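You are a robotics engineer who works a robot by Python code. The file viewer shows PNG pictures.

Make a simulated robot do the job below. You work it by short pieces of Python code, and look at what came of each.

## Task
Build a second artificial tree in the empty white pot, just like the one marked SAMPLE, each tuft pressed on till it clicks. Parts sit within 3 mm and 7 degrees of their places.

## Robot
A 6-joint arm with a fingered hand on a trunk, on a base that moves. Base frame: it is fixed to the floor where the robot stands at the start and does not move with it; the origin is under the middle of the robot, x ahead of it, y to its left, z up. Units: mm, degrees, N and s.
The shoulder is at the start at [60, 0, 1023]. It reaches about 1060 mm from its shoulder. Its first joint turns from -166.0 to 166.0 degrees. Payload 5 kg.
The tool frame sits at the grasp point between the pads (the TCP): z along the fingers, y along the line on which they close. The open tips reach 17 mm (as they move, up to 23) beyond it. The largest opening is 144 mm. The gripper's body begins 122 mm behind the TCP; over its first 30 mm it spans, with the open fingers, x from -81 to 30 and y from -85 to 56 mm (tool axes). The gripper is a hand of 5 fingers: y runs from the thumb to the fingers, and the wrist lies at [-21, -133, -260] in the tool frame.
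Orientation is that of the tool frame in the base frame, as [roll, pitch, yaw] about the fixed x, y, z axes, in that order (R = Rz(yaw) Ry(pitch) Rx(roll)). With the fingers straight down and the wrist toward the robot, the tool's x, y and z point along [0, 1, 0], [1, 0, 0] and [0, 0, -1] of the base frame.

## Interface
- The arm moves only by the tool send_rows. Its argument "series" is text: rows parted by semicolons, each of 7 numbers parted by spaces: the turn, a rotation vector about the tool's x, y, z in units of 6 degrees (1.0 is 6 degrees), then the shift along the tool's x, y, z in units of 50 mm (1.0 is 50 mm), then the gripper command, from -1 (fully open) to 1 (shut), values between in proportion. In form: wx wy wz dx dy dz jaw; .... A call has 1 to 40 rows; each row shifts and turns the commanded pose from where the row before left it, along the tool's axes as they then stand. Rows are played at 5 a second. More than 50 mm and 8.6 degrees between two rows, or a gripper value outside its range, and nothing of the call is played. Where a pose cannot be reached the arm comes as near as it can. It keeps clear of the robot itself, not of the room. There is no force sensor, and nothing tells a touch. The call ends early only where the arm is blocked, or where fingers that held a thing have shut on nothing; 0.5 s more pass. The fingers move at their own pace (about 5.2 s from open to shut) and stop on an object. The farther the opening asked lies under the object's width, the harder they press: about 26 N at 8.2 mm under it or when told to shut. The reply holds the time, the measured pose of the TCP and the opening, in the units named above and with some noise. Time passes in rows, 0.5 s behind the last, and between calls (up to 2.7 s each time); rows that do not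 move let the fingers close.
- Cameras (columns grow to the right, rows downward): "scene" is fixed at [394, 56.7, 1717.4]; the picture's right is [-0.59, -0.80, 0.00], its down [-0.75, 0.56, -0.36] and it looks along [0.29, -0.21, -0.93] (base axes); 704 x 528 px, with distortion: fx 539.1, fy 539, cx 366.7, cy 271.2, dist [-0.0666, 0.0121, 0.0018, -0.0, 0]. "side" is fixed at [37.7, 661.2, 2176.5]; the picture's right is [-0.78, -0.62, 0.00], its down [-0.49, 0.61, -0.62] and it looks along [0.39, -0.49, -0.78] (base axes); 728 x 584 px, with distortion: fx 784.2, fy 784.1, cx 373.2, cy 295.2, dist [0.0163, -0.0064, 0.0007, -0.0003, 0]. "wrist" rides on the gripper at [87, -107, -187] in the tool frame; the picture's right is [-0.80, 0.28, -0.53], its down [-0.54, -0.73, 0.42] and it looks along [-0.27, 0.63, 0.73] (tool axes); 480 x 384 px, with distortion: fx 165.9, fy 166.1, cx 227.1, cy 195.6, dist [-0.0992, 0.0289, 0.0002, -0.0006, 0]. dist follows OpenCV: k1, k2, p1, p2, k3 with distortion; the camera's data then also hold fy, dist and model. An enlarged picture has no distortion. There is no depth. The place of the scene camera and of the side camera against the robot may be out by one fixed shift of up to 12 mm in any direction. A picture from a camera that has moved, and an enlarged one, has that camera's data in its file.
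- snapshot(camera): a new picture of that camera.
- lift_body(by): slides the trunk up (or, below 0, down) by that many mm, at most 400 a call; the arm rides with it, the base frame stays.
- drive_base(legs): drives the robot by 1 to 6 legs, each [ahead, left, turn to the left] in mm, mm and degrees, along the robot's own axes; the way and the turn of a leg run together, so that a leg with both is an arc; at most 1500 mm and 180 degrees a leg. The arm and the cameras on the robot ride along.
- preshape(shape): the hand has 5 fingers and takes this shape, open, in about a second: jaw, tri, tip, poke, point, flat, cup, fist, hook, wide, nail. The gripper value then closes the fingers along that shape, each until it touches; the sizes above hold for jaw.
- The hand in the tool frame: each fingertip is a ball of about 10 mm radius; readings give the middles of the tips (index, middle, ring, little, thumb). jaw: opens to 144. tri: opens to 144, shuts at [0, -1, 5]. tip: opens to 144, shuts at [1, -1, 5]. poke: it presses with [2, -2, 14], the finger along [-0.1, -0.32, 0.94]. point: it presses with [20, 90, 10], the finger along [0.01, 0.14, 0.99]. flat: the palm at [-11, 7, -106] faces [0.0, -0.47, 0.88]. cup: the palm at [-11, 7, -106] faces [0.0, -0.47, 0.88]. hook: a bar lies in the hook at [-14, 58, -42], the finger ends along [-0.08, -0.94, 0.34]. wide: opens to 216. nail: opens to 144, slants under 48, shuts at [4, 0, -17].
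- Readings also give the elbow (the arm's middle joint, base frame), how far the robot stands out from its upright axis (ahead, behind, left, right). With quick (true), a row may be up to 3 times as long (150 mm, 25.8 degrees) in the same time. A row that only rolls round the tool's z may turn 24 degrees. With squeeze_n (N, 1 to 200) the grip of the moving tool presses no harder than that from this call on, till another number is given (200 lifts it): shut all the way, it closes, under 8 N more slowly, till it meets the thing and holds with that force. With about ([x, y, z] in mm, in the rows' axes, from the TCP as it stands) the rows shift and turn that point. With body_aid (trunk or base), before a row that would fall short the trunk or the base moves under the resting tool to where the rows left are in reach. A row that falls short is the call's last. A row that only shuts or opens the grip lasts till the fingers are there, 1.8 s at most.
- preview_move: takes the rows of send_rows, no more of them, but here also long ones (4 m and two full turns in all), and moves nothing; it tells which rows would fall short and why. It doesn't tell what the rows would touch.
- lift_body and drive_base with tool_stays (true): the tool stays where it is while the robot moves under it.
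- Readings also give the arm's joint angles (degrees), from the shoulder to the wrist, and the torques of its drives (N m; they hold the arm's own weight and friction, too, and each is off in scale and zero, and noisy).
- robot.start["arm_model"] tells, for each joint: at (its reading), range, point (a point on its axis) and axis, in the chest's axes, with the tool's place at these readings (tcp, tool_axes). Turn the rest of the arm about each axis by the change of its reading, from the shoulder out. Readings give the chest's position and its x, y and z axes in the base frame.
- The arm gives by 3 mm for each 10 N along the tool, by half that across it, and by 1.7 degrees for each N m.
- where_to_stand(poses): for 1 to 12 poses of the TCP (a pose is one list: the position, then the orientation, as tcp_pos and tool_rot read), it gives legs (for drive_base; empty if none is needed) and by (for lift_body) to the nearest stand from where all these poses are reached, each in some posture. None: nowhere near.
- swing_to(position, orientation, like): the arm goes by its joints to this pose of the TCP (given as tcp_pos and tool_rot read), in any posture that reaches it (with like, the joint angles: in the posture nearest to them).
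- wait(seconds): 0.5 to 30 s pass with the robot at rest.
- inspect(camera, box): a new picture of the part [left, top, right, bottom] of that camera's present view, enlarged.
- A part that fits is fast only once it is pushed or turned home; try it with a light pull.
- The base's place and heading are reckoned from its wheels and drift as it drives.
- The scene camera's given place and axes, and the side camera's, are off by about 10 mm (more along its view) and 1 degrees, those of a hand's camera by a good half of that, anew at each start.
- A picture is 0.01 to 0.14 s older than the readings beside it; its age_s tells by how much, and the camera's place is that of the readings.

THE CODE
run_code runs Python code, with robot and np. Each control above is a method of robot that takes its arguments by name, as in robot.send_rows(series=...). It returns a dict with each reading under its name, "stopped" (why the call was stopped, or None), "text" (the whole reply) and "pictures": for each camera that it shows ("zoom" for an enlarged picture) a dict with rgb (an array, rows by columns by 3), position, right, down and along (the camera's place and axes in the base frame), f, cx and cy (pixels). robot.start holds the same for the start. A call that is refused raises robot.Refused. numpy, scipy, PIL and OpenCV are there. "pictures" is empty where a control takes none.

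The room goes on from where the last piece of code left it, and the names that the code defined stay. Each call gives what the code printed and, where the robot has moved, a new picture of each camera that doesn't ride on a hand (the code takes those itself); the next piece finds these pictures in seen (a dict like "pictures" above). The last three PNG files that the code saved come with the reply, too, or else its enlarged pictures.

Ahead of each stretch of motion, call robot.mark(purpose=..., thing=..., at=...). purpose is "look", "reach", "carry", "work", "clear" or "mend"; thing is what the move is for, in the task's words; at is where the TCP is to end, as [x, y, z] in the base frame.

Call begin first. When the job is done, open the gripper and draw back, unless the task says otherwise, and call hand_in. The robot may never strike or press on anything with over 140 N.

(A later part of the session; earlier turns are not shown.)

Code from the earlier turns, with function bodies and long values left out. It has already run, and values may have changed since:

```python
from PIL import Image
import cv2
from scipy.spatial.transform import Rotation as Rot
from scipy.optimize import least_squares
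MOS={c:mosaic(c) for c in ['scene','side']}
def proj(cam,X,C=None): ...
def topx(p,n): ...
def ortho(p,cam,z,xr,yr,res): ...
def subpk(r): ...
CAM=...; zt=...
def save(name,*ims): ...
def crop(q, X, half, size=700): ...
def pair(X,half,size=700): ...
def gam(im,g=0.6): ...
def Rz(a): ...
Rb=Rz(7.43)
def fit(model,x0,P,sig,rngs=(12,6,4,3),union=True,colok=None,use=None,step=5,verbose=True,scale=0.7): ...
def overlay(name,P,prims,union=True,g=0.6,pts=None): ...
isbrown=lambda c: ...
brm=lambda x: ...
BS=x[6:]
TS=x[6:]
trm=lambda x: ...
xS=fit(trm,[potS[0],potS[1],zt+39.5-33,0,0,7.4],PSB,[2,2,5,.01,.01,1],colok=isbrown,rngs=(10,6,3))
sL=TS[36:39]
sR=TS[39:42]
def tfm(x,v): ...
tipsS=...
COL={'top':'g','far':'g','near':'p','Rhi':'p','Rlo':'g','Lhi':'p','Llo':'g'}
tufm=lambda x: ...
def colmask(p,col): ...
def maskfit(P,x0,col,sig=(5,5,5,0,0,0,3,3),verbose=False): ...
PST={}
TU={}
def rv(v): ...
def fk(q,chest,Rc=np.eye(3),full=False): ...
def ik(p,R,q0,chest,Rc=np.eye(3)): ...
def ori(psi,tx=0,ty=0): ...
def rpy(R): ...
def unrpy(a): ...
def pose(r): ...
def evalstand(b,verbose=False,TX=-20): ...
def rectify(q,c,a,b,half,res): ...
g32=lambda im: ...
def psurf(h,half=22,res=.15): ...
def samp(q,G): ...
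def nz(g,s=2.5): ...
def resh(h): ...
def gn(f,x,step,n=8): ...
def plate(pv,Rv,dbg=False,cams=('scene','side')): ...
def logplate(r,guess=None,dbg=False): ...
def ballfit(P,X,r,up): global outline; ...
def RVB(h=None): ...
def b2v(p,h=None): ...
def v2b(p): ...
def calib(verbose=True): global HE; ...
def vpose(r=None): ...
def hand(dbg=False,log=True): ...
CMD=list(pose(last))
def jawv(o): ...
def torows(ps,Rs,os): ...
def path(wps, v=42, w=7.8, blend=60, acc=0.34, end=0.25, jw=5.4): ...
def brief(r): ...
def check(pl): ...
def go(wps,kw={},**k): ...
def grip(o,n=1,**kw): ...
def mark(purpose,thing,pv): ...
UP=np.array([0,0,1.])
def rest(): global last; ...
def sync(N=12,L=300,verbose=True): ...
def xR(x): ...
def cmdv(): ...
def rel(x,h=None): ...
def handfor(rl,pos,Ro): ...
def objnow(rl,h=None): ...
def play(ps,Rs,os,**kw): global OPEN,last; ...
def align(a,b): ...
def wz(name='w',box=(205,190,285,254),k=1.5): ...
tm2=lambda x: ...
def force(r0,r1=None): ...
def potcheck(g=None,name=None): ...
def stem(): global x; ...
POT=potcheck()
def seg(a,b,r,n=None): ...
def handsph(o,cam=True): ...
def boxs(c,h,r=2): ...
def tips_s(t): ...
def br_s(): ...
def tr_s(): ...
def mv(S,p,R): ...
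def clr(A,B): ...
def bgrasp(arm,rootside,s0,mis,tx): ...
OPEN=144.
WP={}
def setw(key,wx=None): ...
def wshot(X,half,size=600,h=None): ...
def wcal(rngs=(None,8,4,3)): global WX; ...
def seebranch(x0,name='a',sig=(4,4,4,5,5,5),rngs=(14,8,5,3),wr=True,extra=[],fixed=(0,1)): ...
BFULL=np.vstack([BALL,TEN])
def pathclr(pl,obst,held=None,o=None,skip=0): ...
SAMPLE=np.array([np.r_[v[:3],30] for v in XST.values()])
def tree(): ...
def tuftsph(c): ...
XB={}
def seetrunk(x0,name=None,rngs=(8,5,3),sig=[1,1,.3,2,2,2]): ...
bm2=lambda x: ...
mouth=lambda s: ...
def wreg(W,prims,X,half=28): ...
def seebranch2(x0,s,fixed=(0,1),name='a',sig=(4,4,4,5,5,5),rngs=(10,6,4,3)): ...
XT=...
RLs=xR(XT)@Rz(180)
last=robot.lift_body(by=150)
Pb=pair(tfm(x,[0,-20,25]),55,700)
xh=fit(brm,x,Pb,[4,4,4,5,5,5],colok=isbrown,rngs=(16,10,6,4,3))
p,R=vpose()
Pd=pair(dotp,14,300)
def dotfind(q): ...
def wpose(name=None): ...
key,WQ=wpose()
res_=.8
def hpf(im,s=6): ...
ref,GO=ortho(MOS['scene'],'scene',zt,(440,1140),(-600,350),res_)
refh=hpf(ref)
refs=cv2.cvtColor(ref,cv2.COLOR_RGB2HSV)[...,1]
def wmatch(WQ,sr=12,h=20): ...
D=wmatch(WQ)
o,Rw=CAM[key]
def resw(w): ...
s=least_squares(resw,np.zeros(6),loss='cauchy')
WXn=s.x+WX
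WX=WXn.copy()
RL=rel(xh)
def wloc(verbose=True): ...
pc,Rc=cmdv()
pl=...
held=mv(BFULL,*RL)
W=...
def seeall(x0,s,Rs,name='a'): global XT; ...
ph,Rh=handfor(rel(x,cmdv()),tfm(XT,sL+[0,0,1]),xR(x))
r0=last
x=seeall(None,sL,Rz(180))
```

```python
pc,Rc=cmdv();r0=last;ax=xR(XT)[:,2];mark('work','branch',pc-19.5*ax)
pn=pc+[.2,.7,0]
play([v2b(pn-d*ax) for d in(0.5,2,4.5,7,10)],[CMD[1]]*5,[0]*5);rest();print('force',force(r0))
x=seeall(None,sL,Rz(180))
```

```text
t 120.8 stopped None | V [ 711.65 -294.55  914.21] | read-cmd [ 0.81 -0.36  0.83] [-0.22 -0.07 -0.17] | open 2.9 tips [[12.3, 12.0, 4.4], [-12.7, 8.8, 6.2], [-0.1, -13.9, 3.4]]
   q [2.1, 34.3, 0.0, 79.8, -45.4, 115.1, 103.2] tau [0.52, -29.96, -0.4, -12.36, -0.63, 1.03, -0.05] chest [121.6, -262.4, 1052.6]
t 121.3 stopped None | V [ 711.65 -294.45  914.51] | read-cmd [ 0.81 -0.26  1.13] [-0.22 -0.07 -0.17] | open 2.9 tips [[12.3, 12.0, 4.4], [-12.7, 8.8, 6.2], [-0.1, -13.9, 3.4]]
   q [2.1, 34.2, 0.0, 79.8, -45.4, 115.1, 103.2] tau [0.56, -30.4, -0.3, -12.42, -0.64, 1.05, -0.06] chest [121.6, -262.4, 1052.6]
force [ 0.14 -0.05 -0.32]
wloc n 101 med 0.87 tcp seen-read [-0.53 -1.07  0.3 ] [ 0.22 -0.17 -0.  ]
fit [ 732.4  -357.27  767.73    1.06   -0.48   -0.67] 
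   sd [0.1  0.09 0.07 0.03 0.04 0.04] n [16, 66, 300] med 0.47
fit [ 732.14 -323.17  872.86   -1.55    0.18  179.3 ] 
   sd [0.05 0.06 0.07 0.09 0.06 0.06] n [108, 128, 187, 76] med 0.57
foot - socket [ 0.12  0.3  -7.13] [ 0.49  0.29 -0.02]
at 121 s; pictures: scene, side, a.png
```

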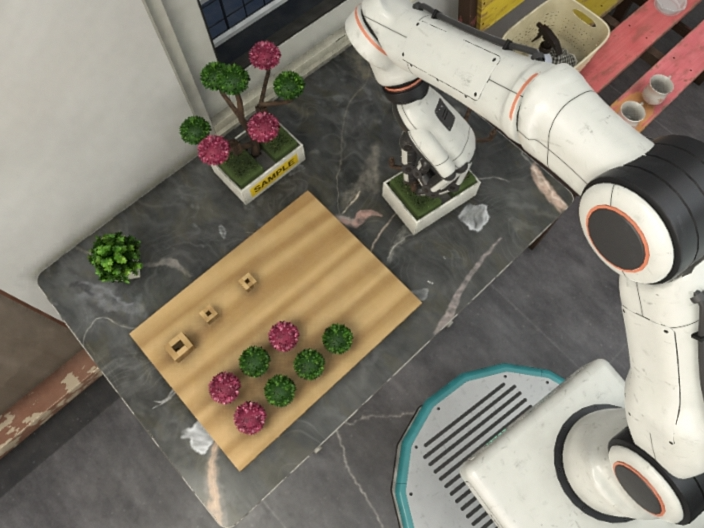

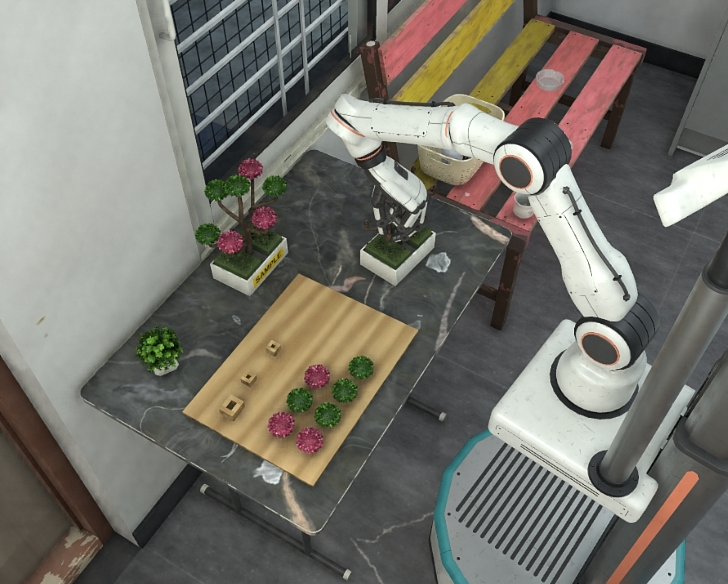

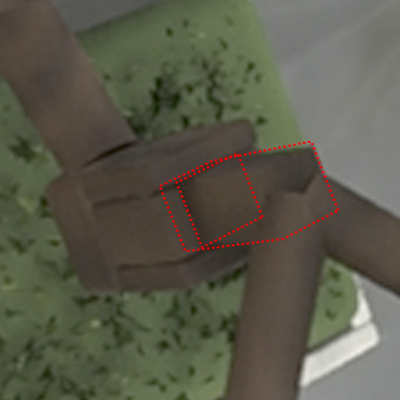

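```python
pc,Rc=cmdv();r0=last;pseat=pc-10.6*ax+[0,.5,0]
go([(pseat-3.5*UP,Rc,0)],v=4);rest();print('force',force(r0))
x=seeall(np.r_[x[:3]-10.6*ax+[0,.5,0],x[3:]],sL,Rz(180))
```

```text
7 rows; every row is in reach
t 122.9 stopped None | V [ 711.83 -292.49  901.12] | read-cmd [0.91 1.02 1.85] [-0.   -0.04 -0.19] | open 3.4 tips [[12.3, 12.0, 4.4], [-12.0, 9.1, 5.2], [-0.8, -13.2, 4.4]]
   q [2.1, 35.1, 0.0, 80.5, -44.1, 112.9, 104.6] tau [1.52, -28.68, -0.41, -11.52, -1.15, 0.49, 0.1] chest [121.4, -262.2, 1052.6]
t 123.4 stopped None | V [ 711.83 -292.58  901.12] | read-cmd [0.91 0.92 1.85] [-0.08 -0.1  -0.29] | open 3.9 tips [[12.3, 12.0, 4.4], [-13.2, 9.0, 5.6], [-0.8, -13.2, 4.4]]
   q [2.1, 35.1, 0.0, 80.5, -44.1, 112.9, 104.6] tau [1.6, -28.72, -0.46, -11.56, -1.19, 0.52, 0.08] chest [121.4, -262.2, 1052.6]
force [-0.46  2.13  3.41]
wloc n 86 med 0.95 tcp seen-read [-0.45 -1.88  0.21] [ 0.15 -0.22  0.08]
fit [ 732.74 -357.84  767.79    0.25   -0.11   -0.53] 
   sd [0.12 0.09 0.09 0.03 0.06 0.05] n [0, 33, 322] med 0.55
fit [ 733.42 -322.36  861.33   -0.11    1.21  179.72] 
   sd [0.05 0.06 0.06 0.09 0.06 0.05] n [111, 122, 186, 59] med 0.57
foot - socket [  0.43   0.14 -18.22] [-0.14 -1.1   0.25]
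at 123 s; pictures: scene, side, a.png
```

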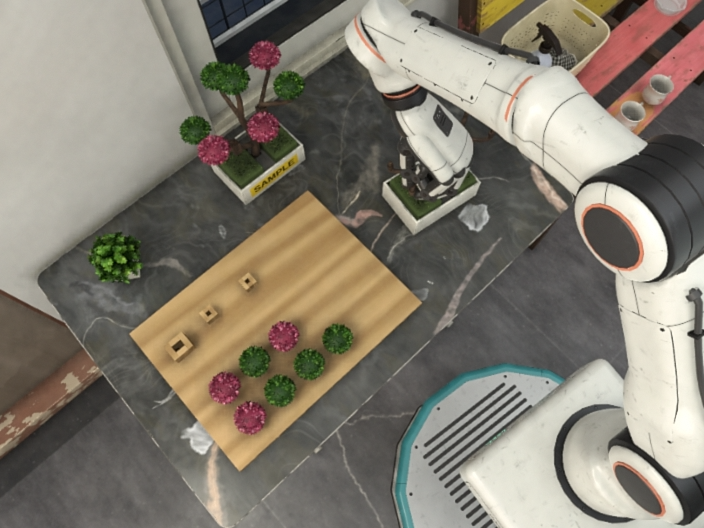

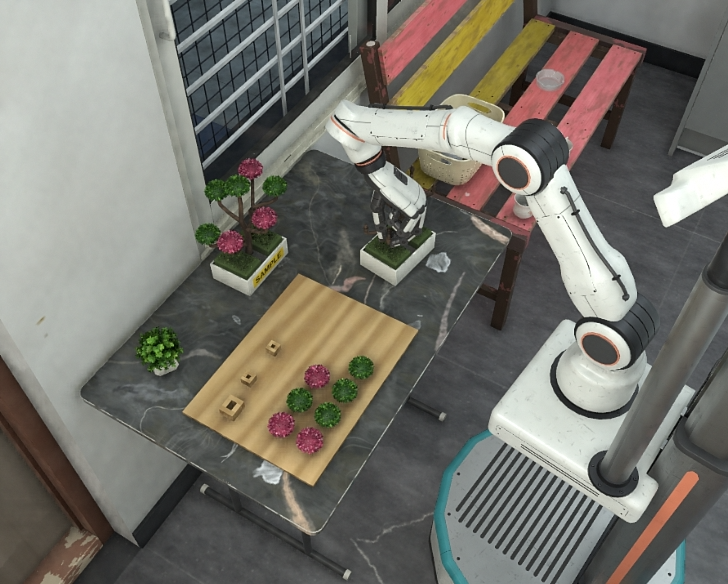

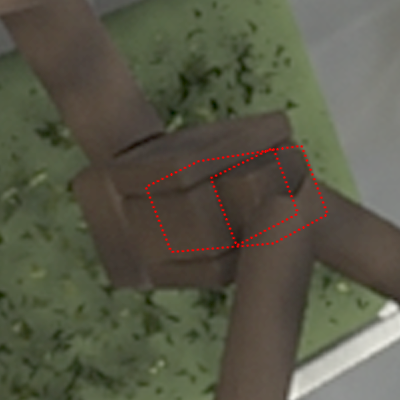

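```python
XB['L']=x.copy()
def pegs(): return {'top':tfm(XT,TS[0:3]),'far':tfm(XT,TS[3:6]),'near':tfm(XT,TS[6:9]),'Rhi':tfm(XB['R'],BS[:3]),'Rlo':tfm(XB['R'],BS[3:6]),'Lhi':tfm(XB['L'],BS[:3]),'Llo':tfm(XB['L'],BS[3:6])}
ORDER=[('Llo','g7'),('Lhi','p3'),('near','p1'),('Rlo','g2'),('far','g6'),('Rhi','p4'),('top','g5')]
TC={k:np.r_[v['x'][:2],v['x'][2]] for k,v in TU.items()};left=dict(TC);done={};H58=handsph(58);psis=np.arange(10,101,10);print('      ',psis)
for pk,tk in ORDER:
    c=left.pop(tk);ob=np.vstack([tuftsph(v) for v in left.values()]+[np.array([[0,0,0,1.]])])
    print(tk,'pick',np.round([clr(mv(H58,c+ori(a)@[0,-1,-4.5],ori(a)),ob) for a in psis]))
    PG_=pegs();c=PG_[pk]+12.5*UP;ob=np.vstack([tree()]+[tuftsph(v) for v in done.values()])
    print(pk,'put ',np.round([clr(mv(H58,c+ori(a)@[0,-1,-4.5],ori(a)),ob) for a in psis]));done[pk]=c
# where the sample's tufts sit on their pegs
xSR=np.r_[tfm(xS,sR-[0,0,17.8]),0,0,7.4];xSL=np.r_[tfm(xS,sL-[0,0,18.1]),0,0,187.4]
tipsS.update({'Rhi':tfm(xSR,BS[:3]),'Rlo':tfm(xSR,BS[3:6]),'Lhi':tfm(xSL,BS[:3]),'Llo':tfm(xSL,BS[3:6])})
for k,t in tipsS.items():
    print(k,(maskfit(PST[k],np.r_[t+[0,0,12.5],0,0,0,26.6,18.6],COL[k],sig=(5,5,0,0,0,0,0,0))[:3]-t)@Rb)
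Image.fromarray(gam(np.hstack([cv2.resize(PST[k][1]['rgb'],(330,330),interpolation=cv2.INTER_AREA) for k in['near','Rhi','Lhi','Rlo']]))).save('a.png')
```

```text
[ 10  20  30  40  50  60  70  80  90 100]
g7 pick [ 21.  17.  12.   5.  -2.  -7. -11. -13. -12. -13.]
Llo put  [13. 18. 21. 24. 25. 19. 16. 17. 21. 23.]
p3 pick [-13. -11.  -5.   1.  -2.  -7. -11. -13. -12. -13.]
Lhi put  [-9. -7. -4.  0.  6. 12. 19. 25. 30. 26.]
p1 pick [-13. -11.  -5.   1.   8.   2.  -5. -10. -14. -15.]
near put  [-15.  -6.   4.   2.   2.   7.  11.  12.  13.  13.]
g2 pick [-13. -11.  -5.   1.   8.  13.  16.  21.  27.  22.]
Rlo put  [ 8. 10. 15. 18. 21. 21. 14. 12. 12. 12.]
g6 pick [ 26.  19.  12.   5.  -2.  -7. -11. -13. -12. -13.]
far put  [-0.  7. 14. 23. 30. 30. 30. 30. 30. 30.]
p4 pick [ 29.  30.  23.  16.   9.   2.  -5. -10. -14. -15.]
Rhi put  [-5. -1.  4. 11. 15. 15. 11.  9.  9. 12.]
g5 pick [946. 946. 948. 950. 953. 956. 960. 964. 968. 964.]
top put  [14. 14. 15. 18. 21. 25. 29. 30. 30. 29.]
top [ 0.11  0.29 12.5 ]
far [-0.16  0.07 12.5 ]
near [-0.43  0.46 12.5 ]
Rhi [ 0.83  0.7  12.5 ]
Rlo [-0.28  0.9  12.5 ]
Lhi [ 0.48 -1.25 12.5 ]
Llo [ 0.9  -0.95 12.5 ]
at 123 s; pictures: a.png
```

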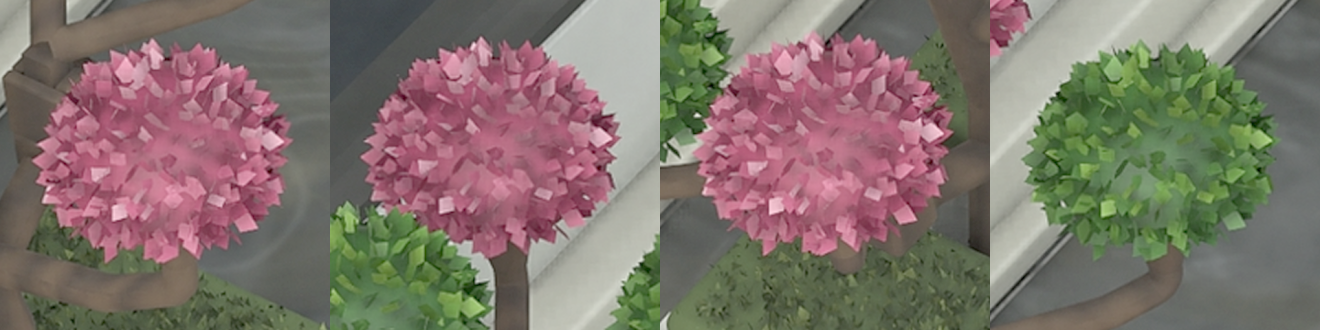

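```python
PLAN=[('Llo','g7',32,45),('Lhi','p1',50,62),('near','p4',44,68),('Rlo','g2',55,50),('far','g5',45,50),('Rhi','p3',55,52),('top','g6',50,55)]
TOFF=np.array([0,0.9,4.5])
def tgrasp(tk,psi): R=ori(psi);return TC[tk]-R@TOFF,R
mark('clear','branch',pseat+[0,70,60])
play([v2b(pseat-d*UP) for d in(1.8,.8,.5)],[CMD[1]]*3,[8,16,19])
pc,Rc=cmdv();gt,Rg=tgrasp('g7',32)
mark('reach','green tuft',gt)
pl=path([(pc+[2,10,45],Rc,19,14),(pc+[0,75,72],Rz(10)@Rc,20,35),(np.array([680,-140,985]),Rz(70)@Rc,32),(np.array([630,-80,988]),Rz(-55)@Rg,45),(gt+192*UP,Rg,58)],v=36,acc=.25)
if pathclr(pl,np.vstack([tree(),SAMPLE]))>3 and check(pl):
    play(*pl);last=robot.lift_body(by=-150);CMD[0]=CMD[0]-150*UP;sync();brief(last);hh=wloc();print('hover error',hh[0]-gt)
    W=[wshot(TC[k]-8*UP,40,450,h=hh) for k in('g7','g2','p1')];overlay('a',W,sum([tufm(v['x']) for v in TU.values()],[]),False)
```

```text
t 125.1 stopped None | V [ 710.44 -294.66  904.  ] | read-cmd [-0.48 -1.18  1.72] [-0.22 -0.07 -0.17] | open 19.9 tips [[11.9, 19.0, 5.3], [-12.1, 20.0, 6.1], [-0.3, -20.8, 4.3]]
   q [2.1, 35.0, 0.0, 80.4, -44.4, 113.2, 104.3] tau [0.53, -30.16, -0.35, -12.34, -0.64, 1.09, -0.07] chest [121.6, -262.4, 1052.6]
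clearance [5, 4, 2, 7, 16, 34, 46, 55, 62, 70, 79, 86, 93, 101, 109, 119, 129, 139, 149, 160, 171, 183, 191, 198, 205, 213, 220, 223]
at 125 s; pictures: scene, side
```

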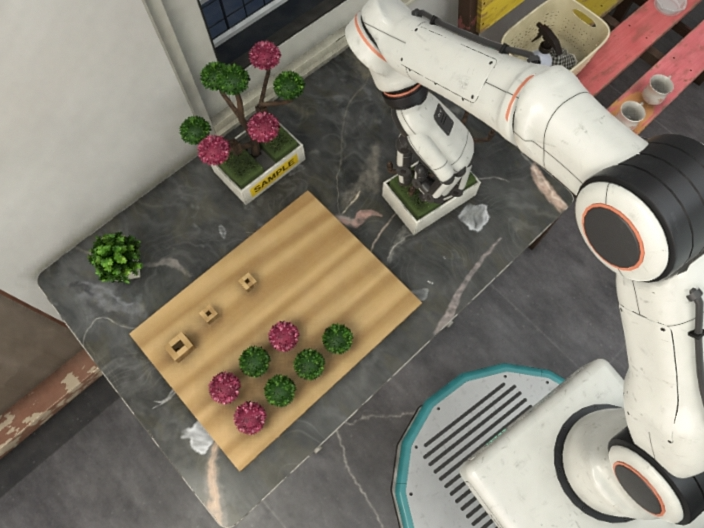

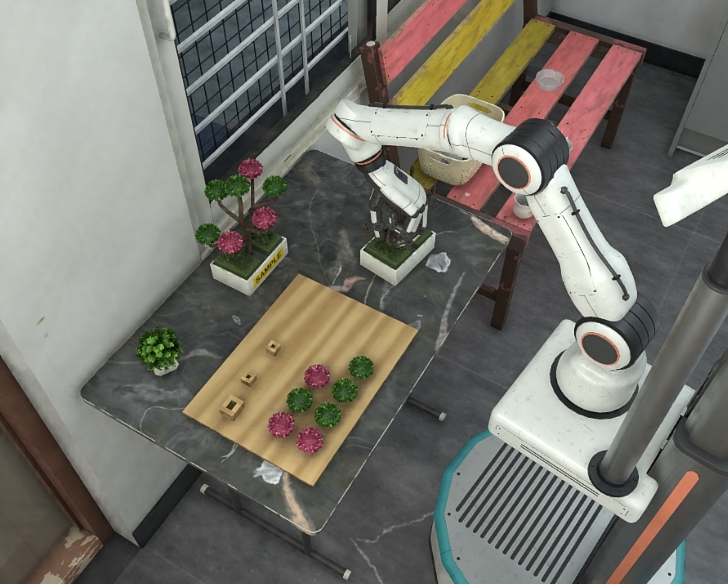

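```python
TRS=tree();H=handsph(19);best=[]
for dx in range(-10,7,2):
    for dy in range(0,17,4):
        best.append((min(clr(mv(H,pc+t*np.array([dx,dy,45]),Rc),TRS) for t in(.2,.4,.6,.8,1)),dx,dy))
b=max(best);print(b)
pl=path([(pc+[b[1],b[2],47],Rc,19,12),(pc+[-6,75,74],Rz(10)@Rc,20,35),(np.array([680,-140,985]),Rz(70)@Rc,32),(np.array([630,-80,988]),Rz(-55)@Rg,45),(gt+192*UP,Rg,58)],v=36,acc=.25)
if pathclr(pl,np.vstack([TRS,SAMPLE]))>3 and check(pl):
    play(*pl);last=robot.lift_body(by=-150);CMD[0]=CMD[0]-150*UP;sync();brief(last);hh=wloc();print('hover error',hh[0]-gt)
    W=[wshot(TC[k]-8*UP,42,450,h=hh) for k in('g7','g2','p1')];overlay('a',W,sum([tufm(v['x']) for v in TU.values()],[]),False)
```

```text
(np.float64(7.732995652916235), 0, 0)
clearance [5, 9, 9, 11, 14, 33, 45, 55, 62, 69, 78, 86, 93, 100, 109, 118, 128, 138, 148, 159, 171, 182, 191, 197, 205, 213, 219, 223]
28 rows; every row is in reach
t 131.7 stopped None | V [592.42 -41.44 987.57] | read-cmd [ 0.34  0.09 -0.27] [ 0.28  0.12 -0.16] | open 55.8 tips [[12.6, 38.0, 6.4], [-12.6, 39.0, 6.0], [-0.1, -40.6, 4.1]]
   q [-21.5, -13.9, 0.0, 132.0, 7.6, 30.0, -29.6] tau [0.6, -13.43, -0.31, -15.67, 0.53, -1.79, -0.11] chest [120.5, -260.6, 1052.7]
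sync [0.48 0.08 0.72] [0.05 0.04 0.02] rms 0.43
t 134.1 stopped None | V [590.99 -43.13 839.59] | read-cmd [-1.24 -1.49 -0.29] [ 0.23  0.07 -0.18] | open 55.8 tips [[12.6, 38.0, 6.4], [-12.6, 39.0, 6.0], [-0.1, -40.6, 4.1]]
   q [-21.4, -13.8, 0.0, 132.0, 7.8, 29.9, -29.9] tau [0.49, -13.13, -0.38, -15.69, 0.54, -1.8, -0.13] chest [120.6, -261.8, 903.2]
wloc n 152 med 0.48 tcp seen-read [1.05 1.55 0.88] [ 0.05 -0.11  0.11]
hover error [-0.04 -0.05 44.62]
at 134 s; pictures: scene, side, a.png
```

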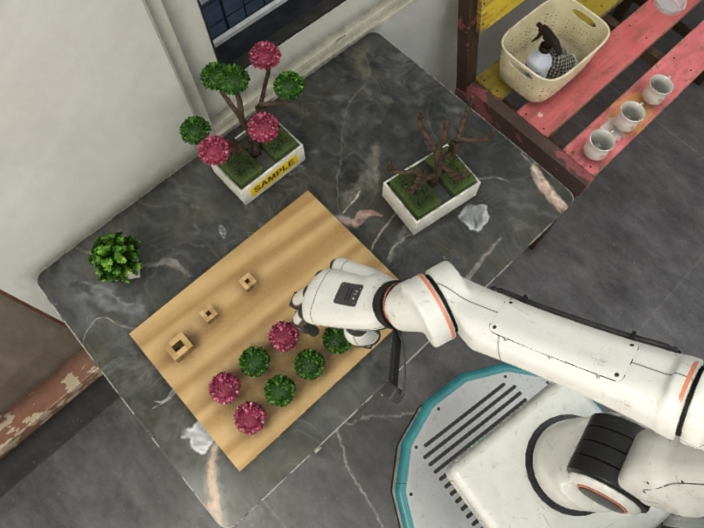

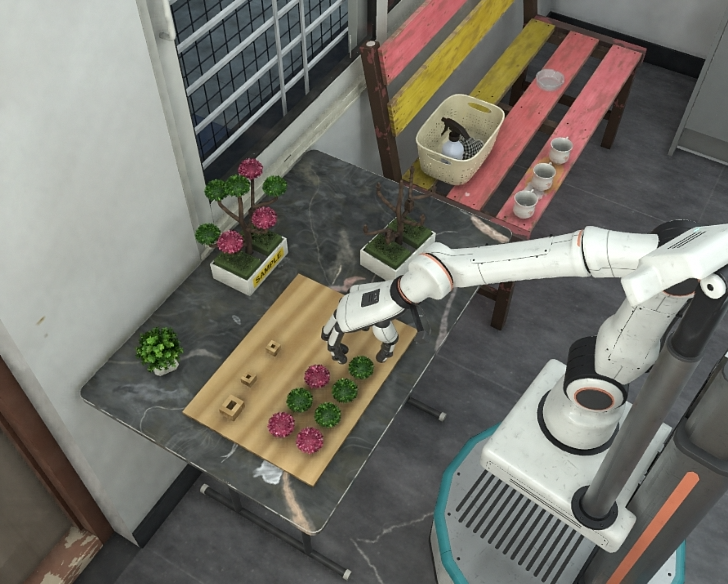

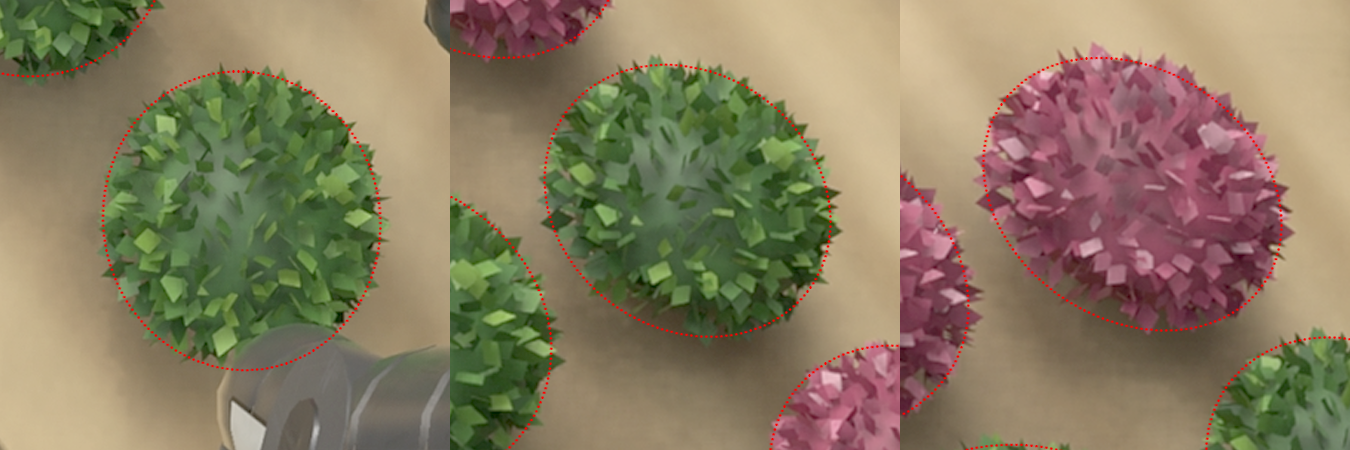

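```python
def treeposes(t):
    Rt_=rv(np.radians([t[2],t[3],0]))@Rz(POT[5]+t[4]);pt=np.r_[POT[:2]+t[:2],768.0+t[17]]+20*UP-Rt_@(20*UP);out=[np.r_[pt,rpy(Rt_)]]
    for i,s,a in[(5,sR-[0,0,17.8],0),(11,sL-[0,0,18.1],180)]:
        R=Rt_@rv(np.radians(t[i+3:i+6]))@Rz(a);out.append(np.r_[pt+Rt_@(s+t[i:i+3]+9*UP)-R@(9*UP),rpy(R)])
    return out
def treem(t): a,b,c=treeposes(t);return trm(a)+brm(b)+brm(c)
TT=np.zeros(18)
def seetree(extra=[],name=None,rngs=(14,8,5,3)):
    global TT,XT
    P=pair(np.r_[POT[:2],905],125,1000);t=TT.copy();sig=np.array([.15,.15,1,1,1]+[.15,.15,.1,1.5,1.5,1.5]*2+[.1])
    t[[0,1,5,6,7,11,12,13,17]]=0
    TT=fit(treem,t,P+extra,sig,colok=isbrown,rngs=rngs,verbose=False);XT,XB['R'],XB['L']=treeposes(TT)
    print('tree',TT[:5],'R',TT[5:11],'L',TT[11:17],[len(d[1]) for d in fit.D])
    if name: overlay(name,[crop(q,np.r_[POT[:2],915],115,650) for q in P],treem(TT))
POT=potcheck();seetree(name='a');print(pegs())
pc,Rc=cmdv()
go([(pc-(hh[0]-gt),Rc,58)],v=18);rest();hh=wloc();print('grip error',(hh[0]-gt)@Rg)
W0=wshot(TC['g7'],45,540,h=hh);h0=hh;overlay('b',[W0,pair(TC['g7'],45,540)[1]],tufm(TU['g7']['x']),pts=np.array(last['fingertips'])[[0,1,4]]*.991@hh[1].T+hh[0])
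```

```text
pot [ 731.81 -357.47  762.72    0.08    0.03   -0.85] moved [ 3.9   3.24  0.01  0.08  0.03 -0.98]
tree [-0.06  0.14  0.04  0.01  0.25] R [-0.5   0.04 -0.16 -0.73 -0.25  0.29] L [ 0.08 -0.05 -0.01 -0.4  -0.08 -0.16] [793, 710]
{'top': array([ 732.04, -357.45, 1007.65]), 'far': array([ 793.3 , -358.11,  964.27]), 'near': array([ 670.48, -356.63,  944.55]), 'Rhi': array([ 763.31, -443.35,  971.79]), 'Rlo': array([ 698.02, -438.71,  955.71]), 'Lhi': array([ 700.03, -269.99,  931.13]), 'Llo': array([ 765.38, -275.43,  915.49])}
5 rows; every row is in reach
t 135.6 stopped None | V [592.28 -43.5  794.49] | read-cmd [ 0.02 -1.9  -0.78] [ 0.23  0.07 -0.18] | open 55.8 tips [[12.6, 38.0, 6.4], [-12.6, 39.0, 6.0], [-0.1, -40.6, 4.1]]
   q [-21.3, -9.9, 0.0, 135.6, 15.7, 21.8, -34.1] tau [-0.09, -14.74, -0.3, -14.65, 0.43, -1.67, -0.04] chest [120.6, -261.8, 903.1]
t 136.1 stopped None | V [591.98 -43.1  794.39] | read-cmd [-0.28 -1.5  -0.88] [ 0.23  0.07 -0.18] | open 55.8 tips [[12.6, 38.0, 6.4], [-12.6, 39.0, 6.0], [-0.1, -40.6, 4.1]]
   q [-21.3, -10.0, 0.0, 135.6, 15.7, 21.7, -34.0] tau [0.54, -14.5, -0.45, -15.13, 0.43, -1.62, -0.08] chest [120.6, -261.8, 903.1]
wloc n 181 med 0.61 tcp seen-read [0.15 1.21 1.11] [ 0.04 -0.08  0.1 ]
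grip error [-0.33 -0.16  0.35]
at 136 s; pictures: scene, side, a.png, b.png
```

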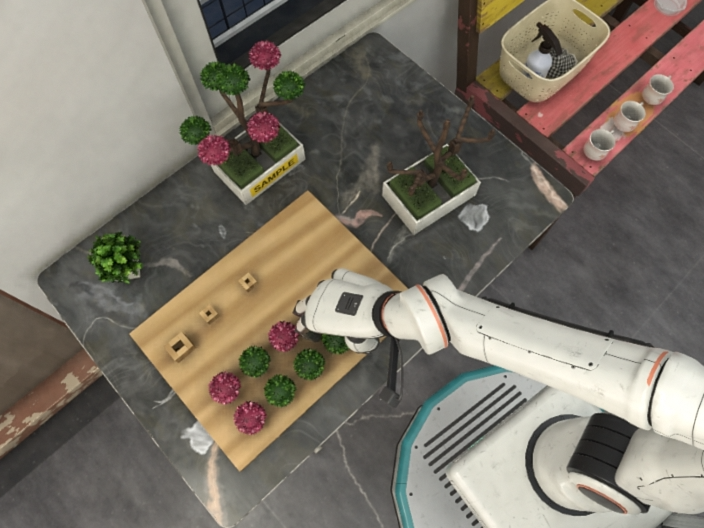

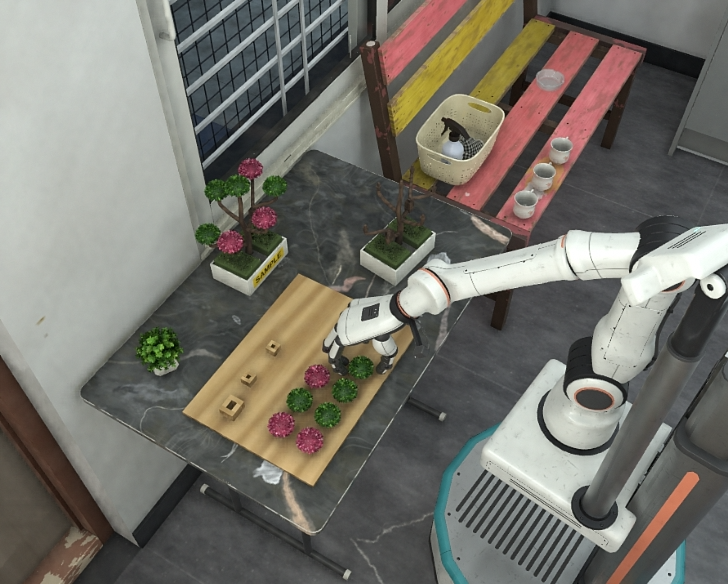

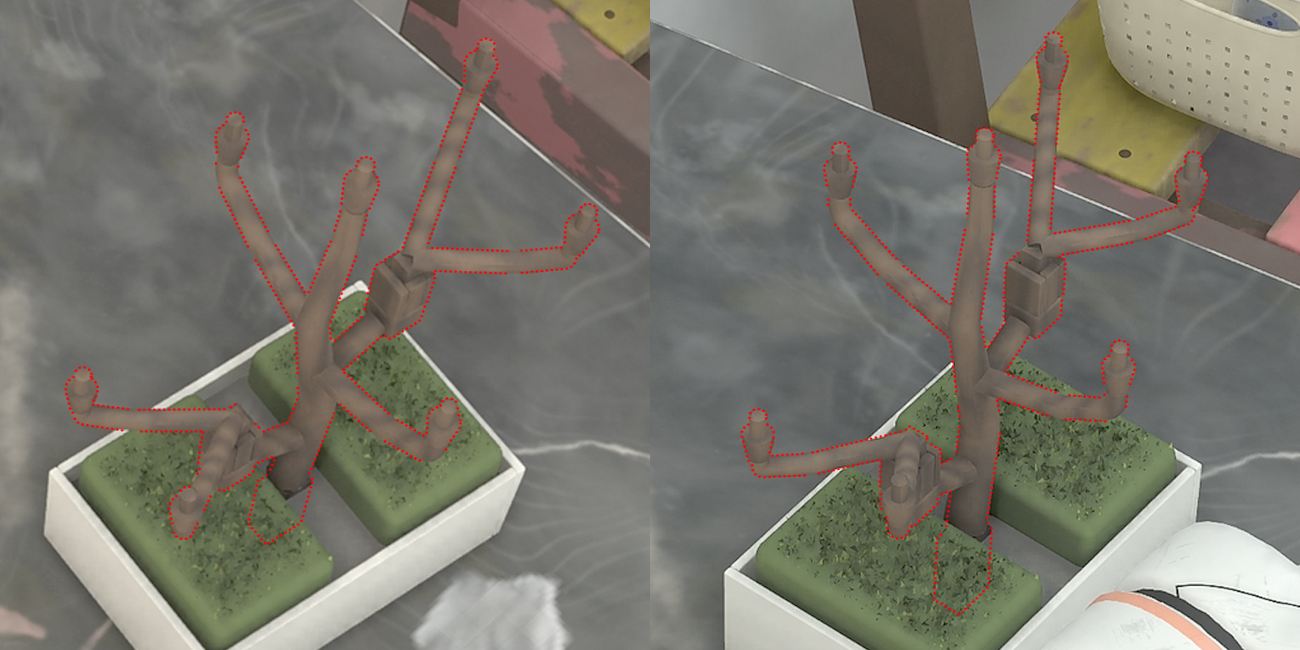

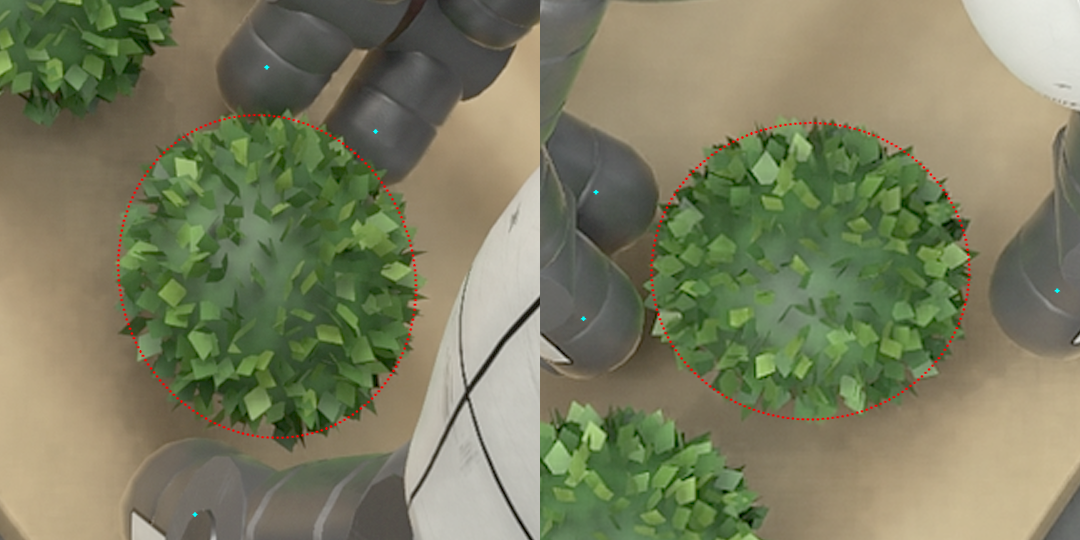

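```python
REFS=[(q,np.r_[TC[k],0,0,0]) for k,v in TU.items() for q in v['P']]+[(q,np.r_[TC[k],0,0,0]) for q,k in zip(W,('g7','g2','p1'))]+[(W0,np.r_[TC['g7'],0,0,0])]
ELL=np.array([25,25,18.5])
def lum(q):
    if '_l' not in q:
        g=np.log(q['rgb'].astype(np.float32).mean(-1)+8);m=(colmask(q,'g')|colmask(q,'p')).astype(np.uint8)
        m=cv2.morphologyEx(m,cv2.MORPH_CLOSE,np.ones((25,25),np.uint8));q['_l']=g;q['_m']=m.astype(np.float32)
    return q['_l'],q['_m']
def viewdir(q,x): v=(CAM[q['cam']][0]-x[:3])@xR(x);return v/np.linalg.norm(v),np.linalg.norm(v)
def tmatch(q,x,sr,nref=2):
    v,dist=viewdir(q,x);ang=[np.degrees(np.arccos(min(1,viewdir(r,xr)[0]@v)))+1500*abs(1/dist-1/viewdir(r,xr)[1]) for r,xr in REFS]
    o,Rc_=CAM[q['cam']];R=xR(x);H,W_=q['rgb'].shape[:2];u,w=np.meshgrid(np.arange(W_),np.arange(H))
    d=np.stack([(u-q['cx'])/q['f'],(w-q['cy'])/q['f'],np.ones_like(u)],-1)@(R.T@Rc_).T/ELL;oo=(o-x[:3])@R/ELL
    a=(d*d).sum(-1);b=d@oo;disc=b*b-a*(oo@oo-1);hit=disc/a>.03;X=(oo+d*((-b-np.sqrt(np.maximum(disc,0)))/a)[...,None])*ELL
    ppm=q['f']/((x[:3]-o)@Rc_)[2];hpg=lambda g:cv2.GaussianBlur(g,(0,0),.2*ppm)-cv2.GaussianBlur(g,(0,0),1.6*ppm)
    g,m=lum(q);g=hpg(g);h=int(3*ppm);s=int(sr*ppm)+1;out=[];ids=np.argsort(ang)[:nref]
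    for k in ids:
        if ang[k]>ang[ids[0]]+3: continue
        r,xr=REFS[k];uv=topx(r,proj(r['cam'],X@xR(xr).T+xr[:3])).astype(np.float32);gr,mr=lum(r)
        t=hpg(cv2.remap(gr,uv[...,0],uv[...,1],cv2.INTER_LINEAR));mm=cv2.remap(mr,uv[...,0],uv[...,1],cv2.INTER_LINEAR)*hit
        for i in range(h+s,H-h-s-1,h):
            for j in range(h+s,W_-h-s-1,h):
                if mm[i-h:i+h+1,j-h:j+h+1].mean()<.9 or m[i-h:i+h+1,j-h:j+h+1].mean()<.7: continue
                p=subpk(cv2.matchTemplate(g[i-h-s:i+h+s+1,j-h-s:j+h+s+1],t[i-h:i+h+1,j-h:j+h+1],cv2.TM_CCOEFF_NORMED))
                if p and p[2]>.6: out.append(np.r_[X[i,j],j+p[0]-s,i+p[1]-s])
    return np.array(out).reshape(-1,5),ppm,ang[ids[0]]
def ttrack(Q,x0,srs=(5,3,1.5,1.2),sig=(3,3,3,8,8,8),verbose=True):
    x0=np.array(x0,float);x=x0.copy()
    for sr in srs:
        D=[(q,)+tmatch(q,x,sr) for q in Q]
        def res(y): return np.concatenate([((topx(q,proj(q['cam'],tfm(y,m[:,:3])))-m[:,3:])/ppm/(.12+.025*a+.1*(sr-1.2))).ravel() for q,m,ppm,a in D if len(m)]+[(y-x0)/sig])
        s=least_squares(res,x,loss='cauchy');x=s.x
    if verbose: print('tuft',x,'n',[(len(m),round(a)) for q,m,ppm,a in D],'med',np.median(abs(s.fun)).round(2))
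    return x
grip(30,1,squeeze_n=18)
W1=wshot(TC['g7'],45,540,h=h0);P=pair(TC['g7'],45,540)
x=ttrack([W1,P[1]],np.r_[TC['g7'],0,0,0]);print(x[:3]-TC['g7']);overlay('a',[W1,P[1]],tufm(TU['g7']['x']))
```

```text
t 137.2 stopped None | V [591.98 -43.1  794.29] | read-cmd [-0.28 -1.5  -0.98] [ 0.23  0.07 -0.18] | open 48.1 tips [[11.9, 33.0, 5.2], [-13.1, 33.3, 5.1], [-0.4, -33.6, 4.3]]
   q [-21.3, -10.0, 0.0, 135.6, 15.7, 21.7, -34.0] tau [0.51, -14.29, -0.41, -15.26, 0.3, -1.57, -0.07] chest [120.6, -261.7, 903.1]
tuft [592.27 -41.58 792.44  -0.27  -1.94  -0.6 ] n [(333, 2), (309, 2)] med 0.27
[-0.58 -0.53  1.09]
at 137 s; pictures: scene, side, a.png
```

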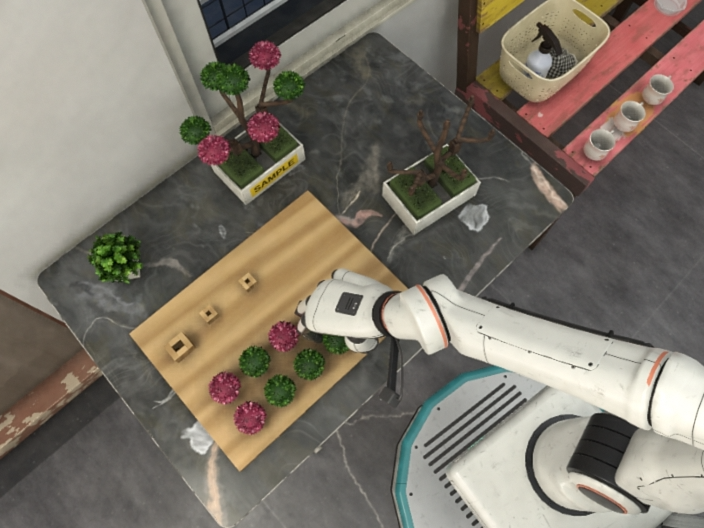

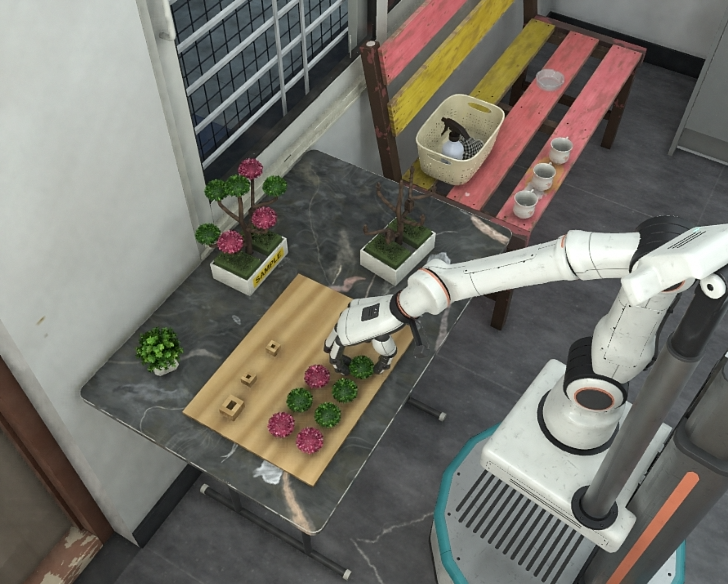

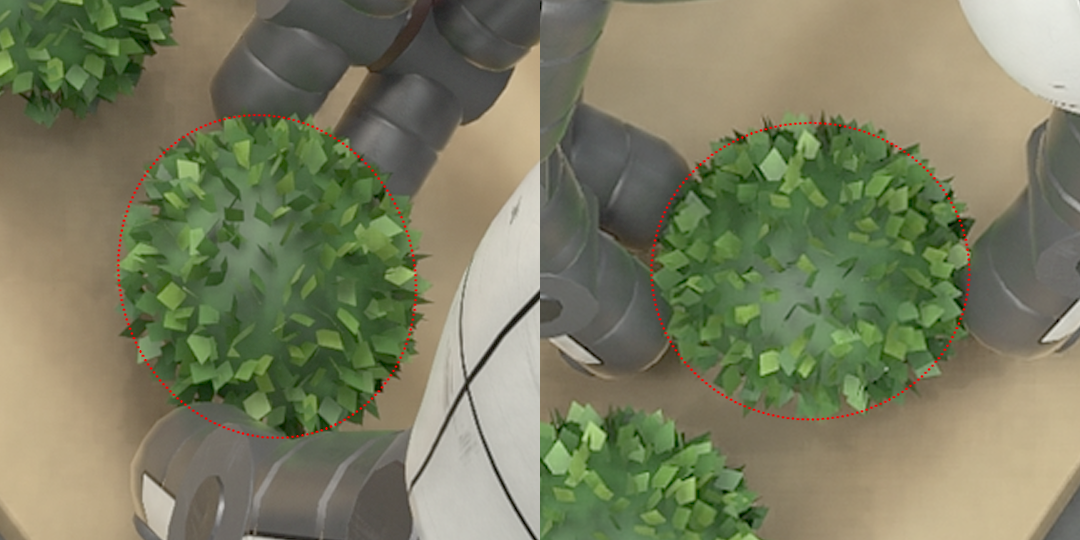

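```python
RL=rel(x,h0);pk,tk,a0,a1=PLAN[0];peg=pegs()[pk];r0=last
ph,Rh=handfor(RL,peg+12.5*UP,Rz(a1-a0));mark('carry','green tuft',ph)
pc,Rc=cmdv();go([(pc+22*UP,Rc,30)],v=12,end=.5);print('force',force(r0))
hh=vpose();W1=wshot(objnow(RL)[:3],45,540);x=ttrack([W1],objnow(RL),sig=(1,1,1,8,8,8));print(x-objnow(RL));save('a',gam(W1['rgb']))
```

```text
4 rows; every row is in reach
t 138.4 stopped None | V [591.64 -41.98 815.8 ] | read-cmd [-0.63 -0.37 -1.47] [ 0.2  -0.06 -0.18] | open 47.4 tips [[12.9, 32.7, 6.1], [-13.1, 33.3, 5.1], [-0.4, -33.6, 4.3]]
   q [-21.5, -12.0, 0.0, 134.0, 11.2, 25.6, -31.3] tau [0.38, -13.93, -0.37, -15.75, 0.38, -1.59, -0.06] chest [120.6, -261.8, 903.1]
force [-0.36 -0.61  0.17]
tuft [591.67 -41.57 812.63  -0.74  -1.99  -0.38] n [(372, 2)] med 0.26
[-0.12  0.1  -0.11 -0.4   0.01  0.32]
at 138 s; pictures: scene, side, a.png
```

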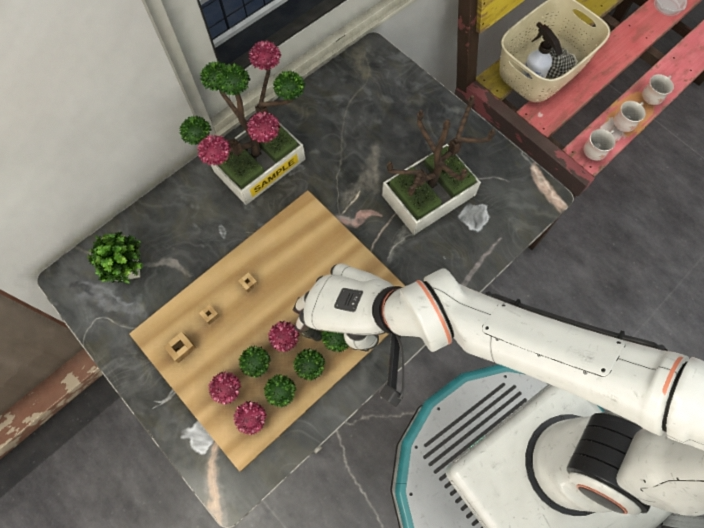

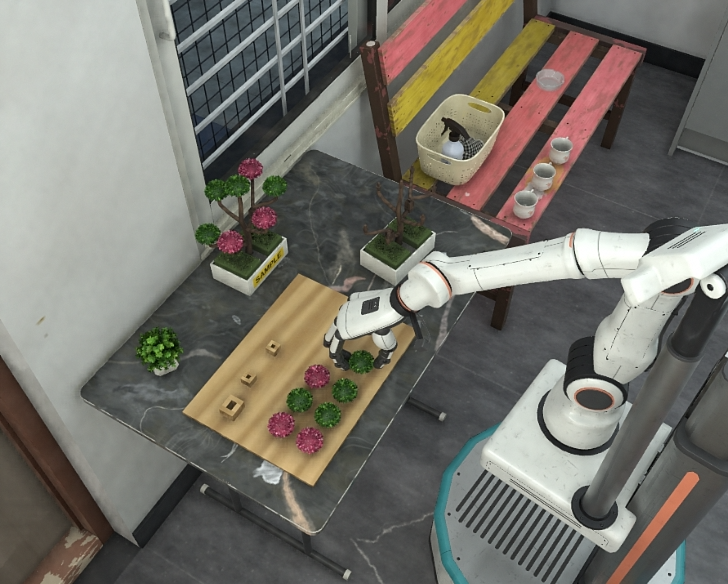

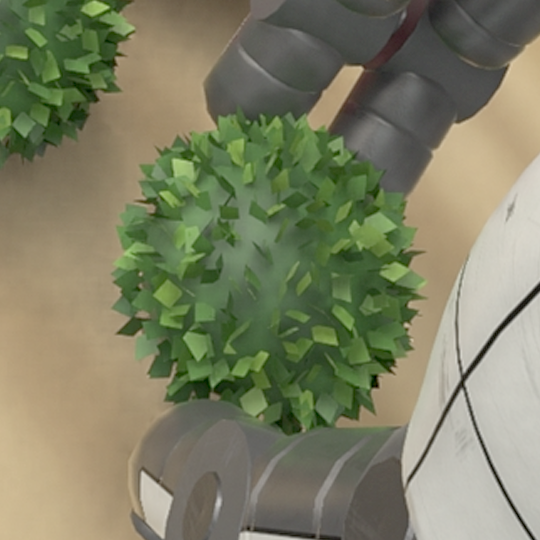

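```python
RL=rel(x);TB=np.array([0,0,-21.2])
def carry(pk,dpsi,via=[],hov=6):
    peg=pegs()[pk];ph,Rh=handfor(RL,peg-TB+hov*UP,Rz(dpsi));pc,Rc=cmdv();d=pc-ph;d[2]=0;d/=np.linalg.norm(d)
    wps=[(np.r_[pc[:2],880]-15*d,Rc,OPEN,45)]+[(np.array(v,float),Rh,OPEN,70) for v in via]+[(ph+30*d*(not via)+48*UP,Rh,OPEN,35),(ph+22*UP,Rh,OPEN,8),(ph,Rh,OPEN)]
    pl=path(wps,v=40,acc=.25,end=.17);held=mv(tuftsph(np.zeros(3)),*RL)
    if pathclr(pl,np.vstack([tree(),SAMPLE]),held,o=50)>3 and check(pl): play(*pl);rest();return True
def seetuft(pk,name='a',x0=None,tr=True):
    global hh
    hh=wloc();x0=objnow(RL,hh) if x0 is None else x0;W1=wshot(x0[:3],45,540,h=hh);P=pair(x0[:3]-8*UP,45,540)
    if tr: seetree([wshot(np.r_[(POT[:2]+x0[:2])/2,900],100,700,h=hh)])
    xw=ttrack([W1],x0,sig=(1,1,1,8,8,8),verbose=False);x=ttrack([W1]+P,xw,srs=(3,1.5,1.2));print('  in-hand shift',xw-objnow(RL,hh),' all-wrist',x-xw)
    peg=pegs()[pk];e=tfm(x,TB)-peg;print('  mouth - peg top',e,'centre - peg top',x[:3]-peg,'axis',np.degrees(xR(x)[:2,2]))
    seetuft.P=P
    if name: overlay(name,[crop(q,x0[:3]-8*UP,45,400) for q in P+[W1]],treem(TT),pts=[tfm(x,TB),x[:3]])
    return x,e
if carry(pk,a1-a0):
    x,e=seetuft(pk)
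    print('silhouette',maskfit(seetuft.P,np.r_[x[:3],0,0,0,26.6,18.8],'g',sig=(5,5,0,0,0,0,0,0))[:3]-x[:3])
```

```text
clearance [176, 176, 164, 142, 116, 97, 76, 51, 37, 36, 42, 28, 16, 10]
14 rows; every row is in reach
t 142.2 stopped None | V [ 766.32 -277.2   946.58] | read-cmd [ 0.77 -1.36  0.72] [-0.25  0.18 -0.26] | open 46.9 tips [[12.6, 33.0, 4.1], [-12.4, 32.7, 5.2], [-1.0, -34.4, 3.9]]
   q [14.5, 14.2, 0.0, 85.3, 12.3, 78.1, -91.4] tau [0.26, -26.13, -0.41, -15.83, 1.98, 0.36, -0.04] chest [123.0, -260.9, 902.5]
t 142.7 stopped None | V [ 766.32 -277.2   946.48] | read-cmd [ 0.77 -1.36  0.62] [-0.25  0.18 -0.26] | open 46.9 tips [[12.6, 33.0, 4.1], [-12.4, 32.7, 5.2], [-1.0, -34.4, 3.9]]
   q [14.5, 14.2, 0.0, 85.3, 12.3, 78.1, -91.4] tau [0.55, -25.83, -0.43, -15.64, 2.09, 0.29, -0.08] chest [123.0, -260.9, 902.5]
wloc n 329 med 0.53 tcp seen-read [0.04 1.68 0.74] [ 0.02 -0.09  0.12]
tree [-0.07  0.1   0.06  0.04  0.3 ] R [-0.48  0.07 -0.16 -0.84 -0.77  0.4 ] L [ 0.2   0.1  -0.08 -0.13 -0.22 -0.12] [658, 647, 519]
tuft [ 766.7  -275.58  943.95    0.29    0.86   13.89] n [(181, 1), (282, 3), (145, 14)] med 0.27
  in-hand shift [ 0.41 -0.38  0.07  0.86  0.7   1.16]  all-wrist [ 0.12 -0.08 -0.18 -0.35  0.02 -0.13]
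  mouth - peg top [ 1.02 -0.03  7.12] centre - peg top [ 1.35 -0.06 28.32] axis [ 0.9  -0.08]
silhouette [ 0.31 -0.21  0.  ]
at 143 s; pictures: scene, side, a.png
```

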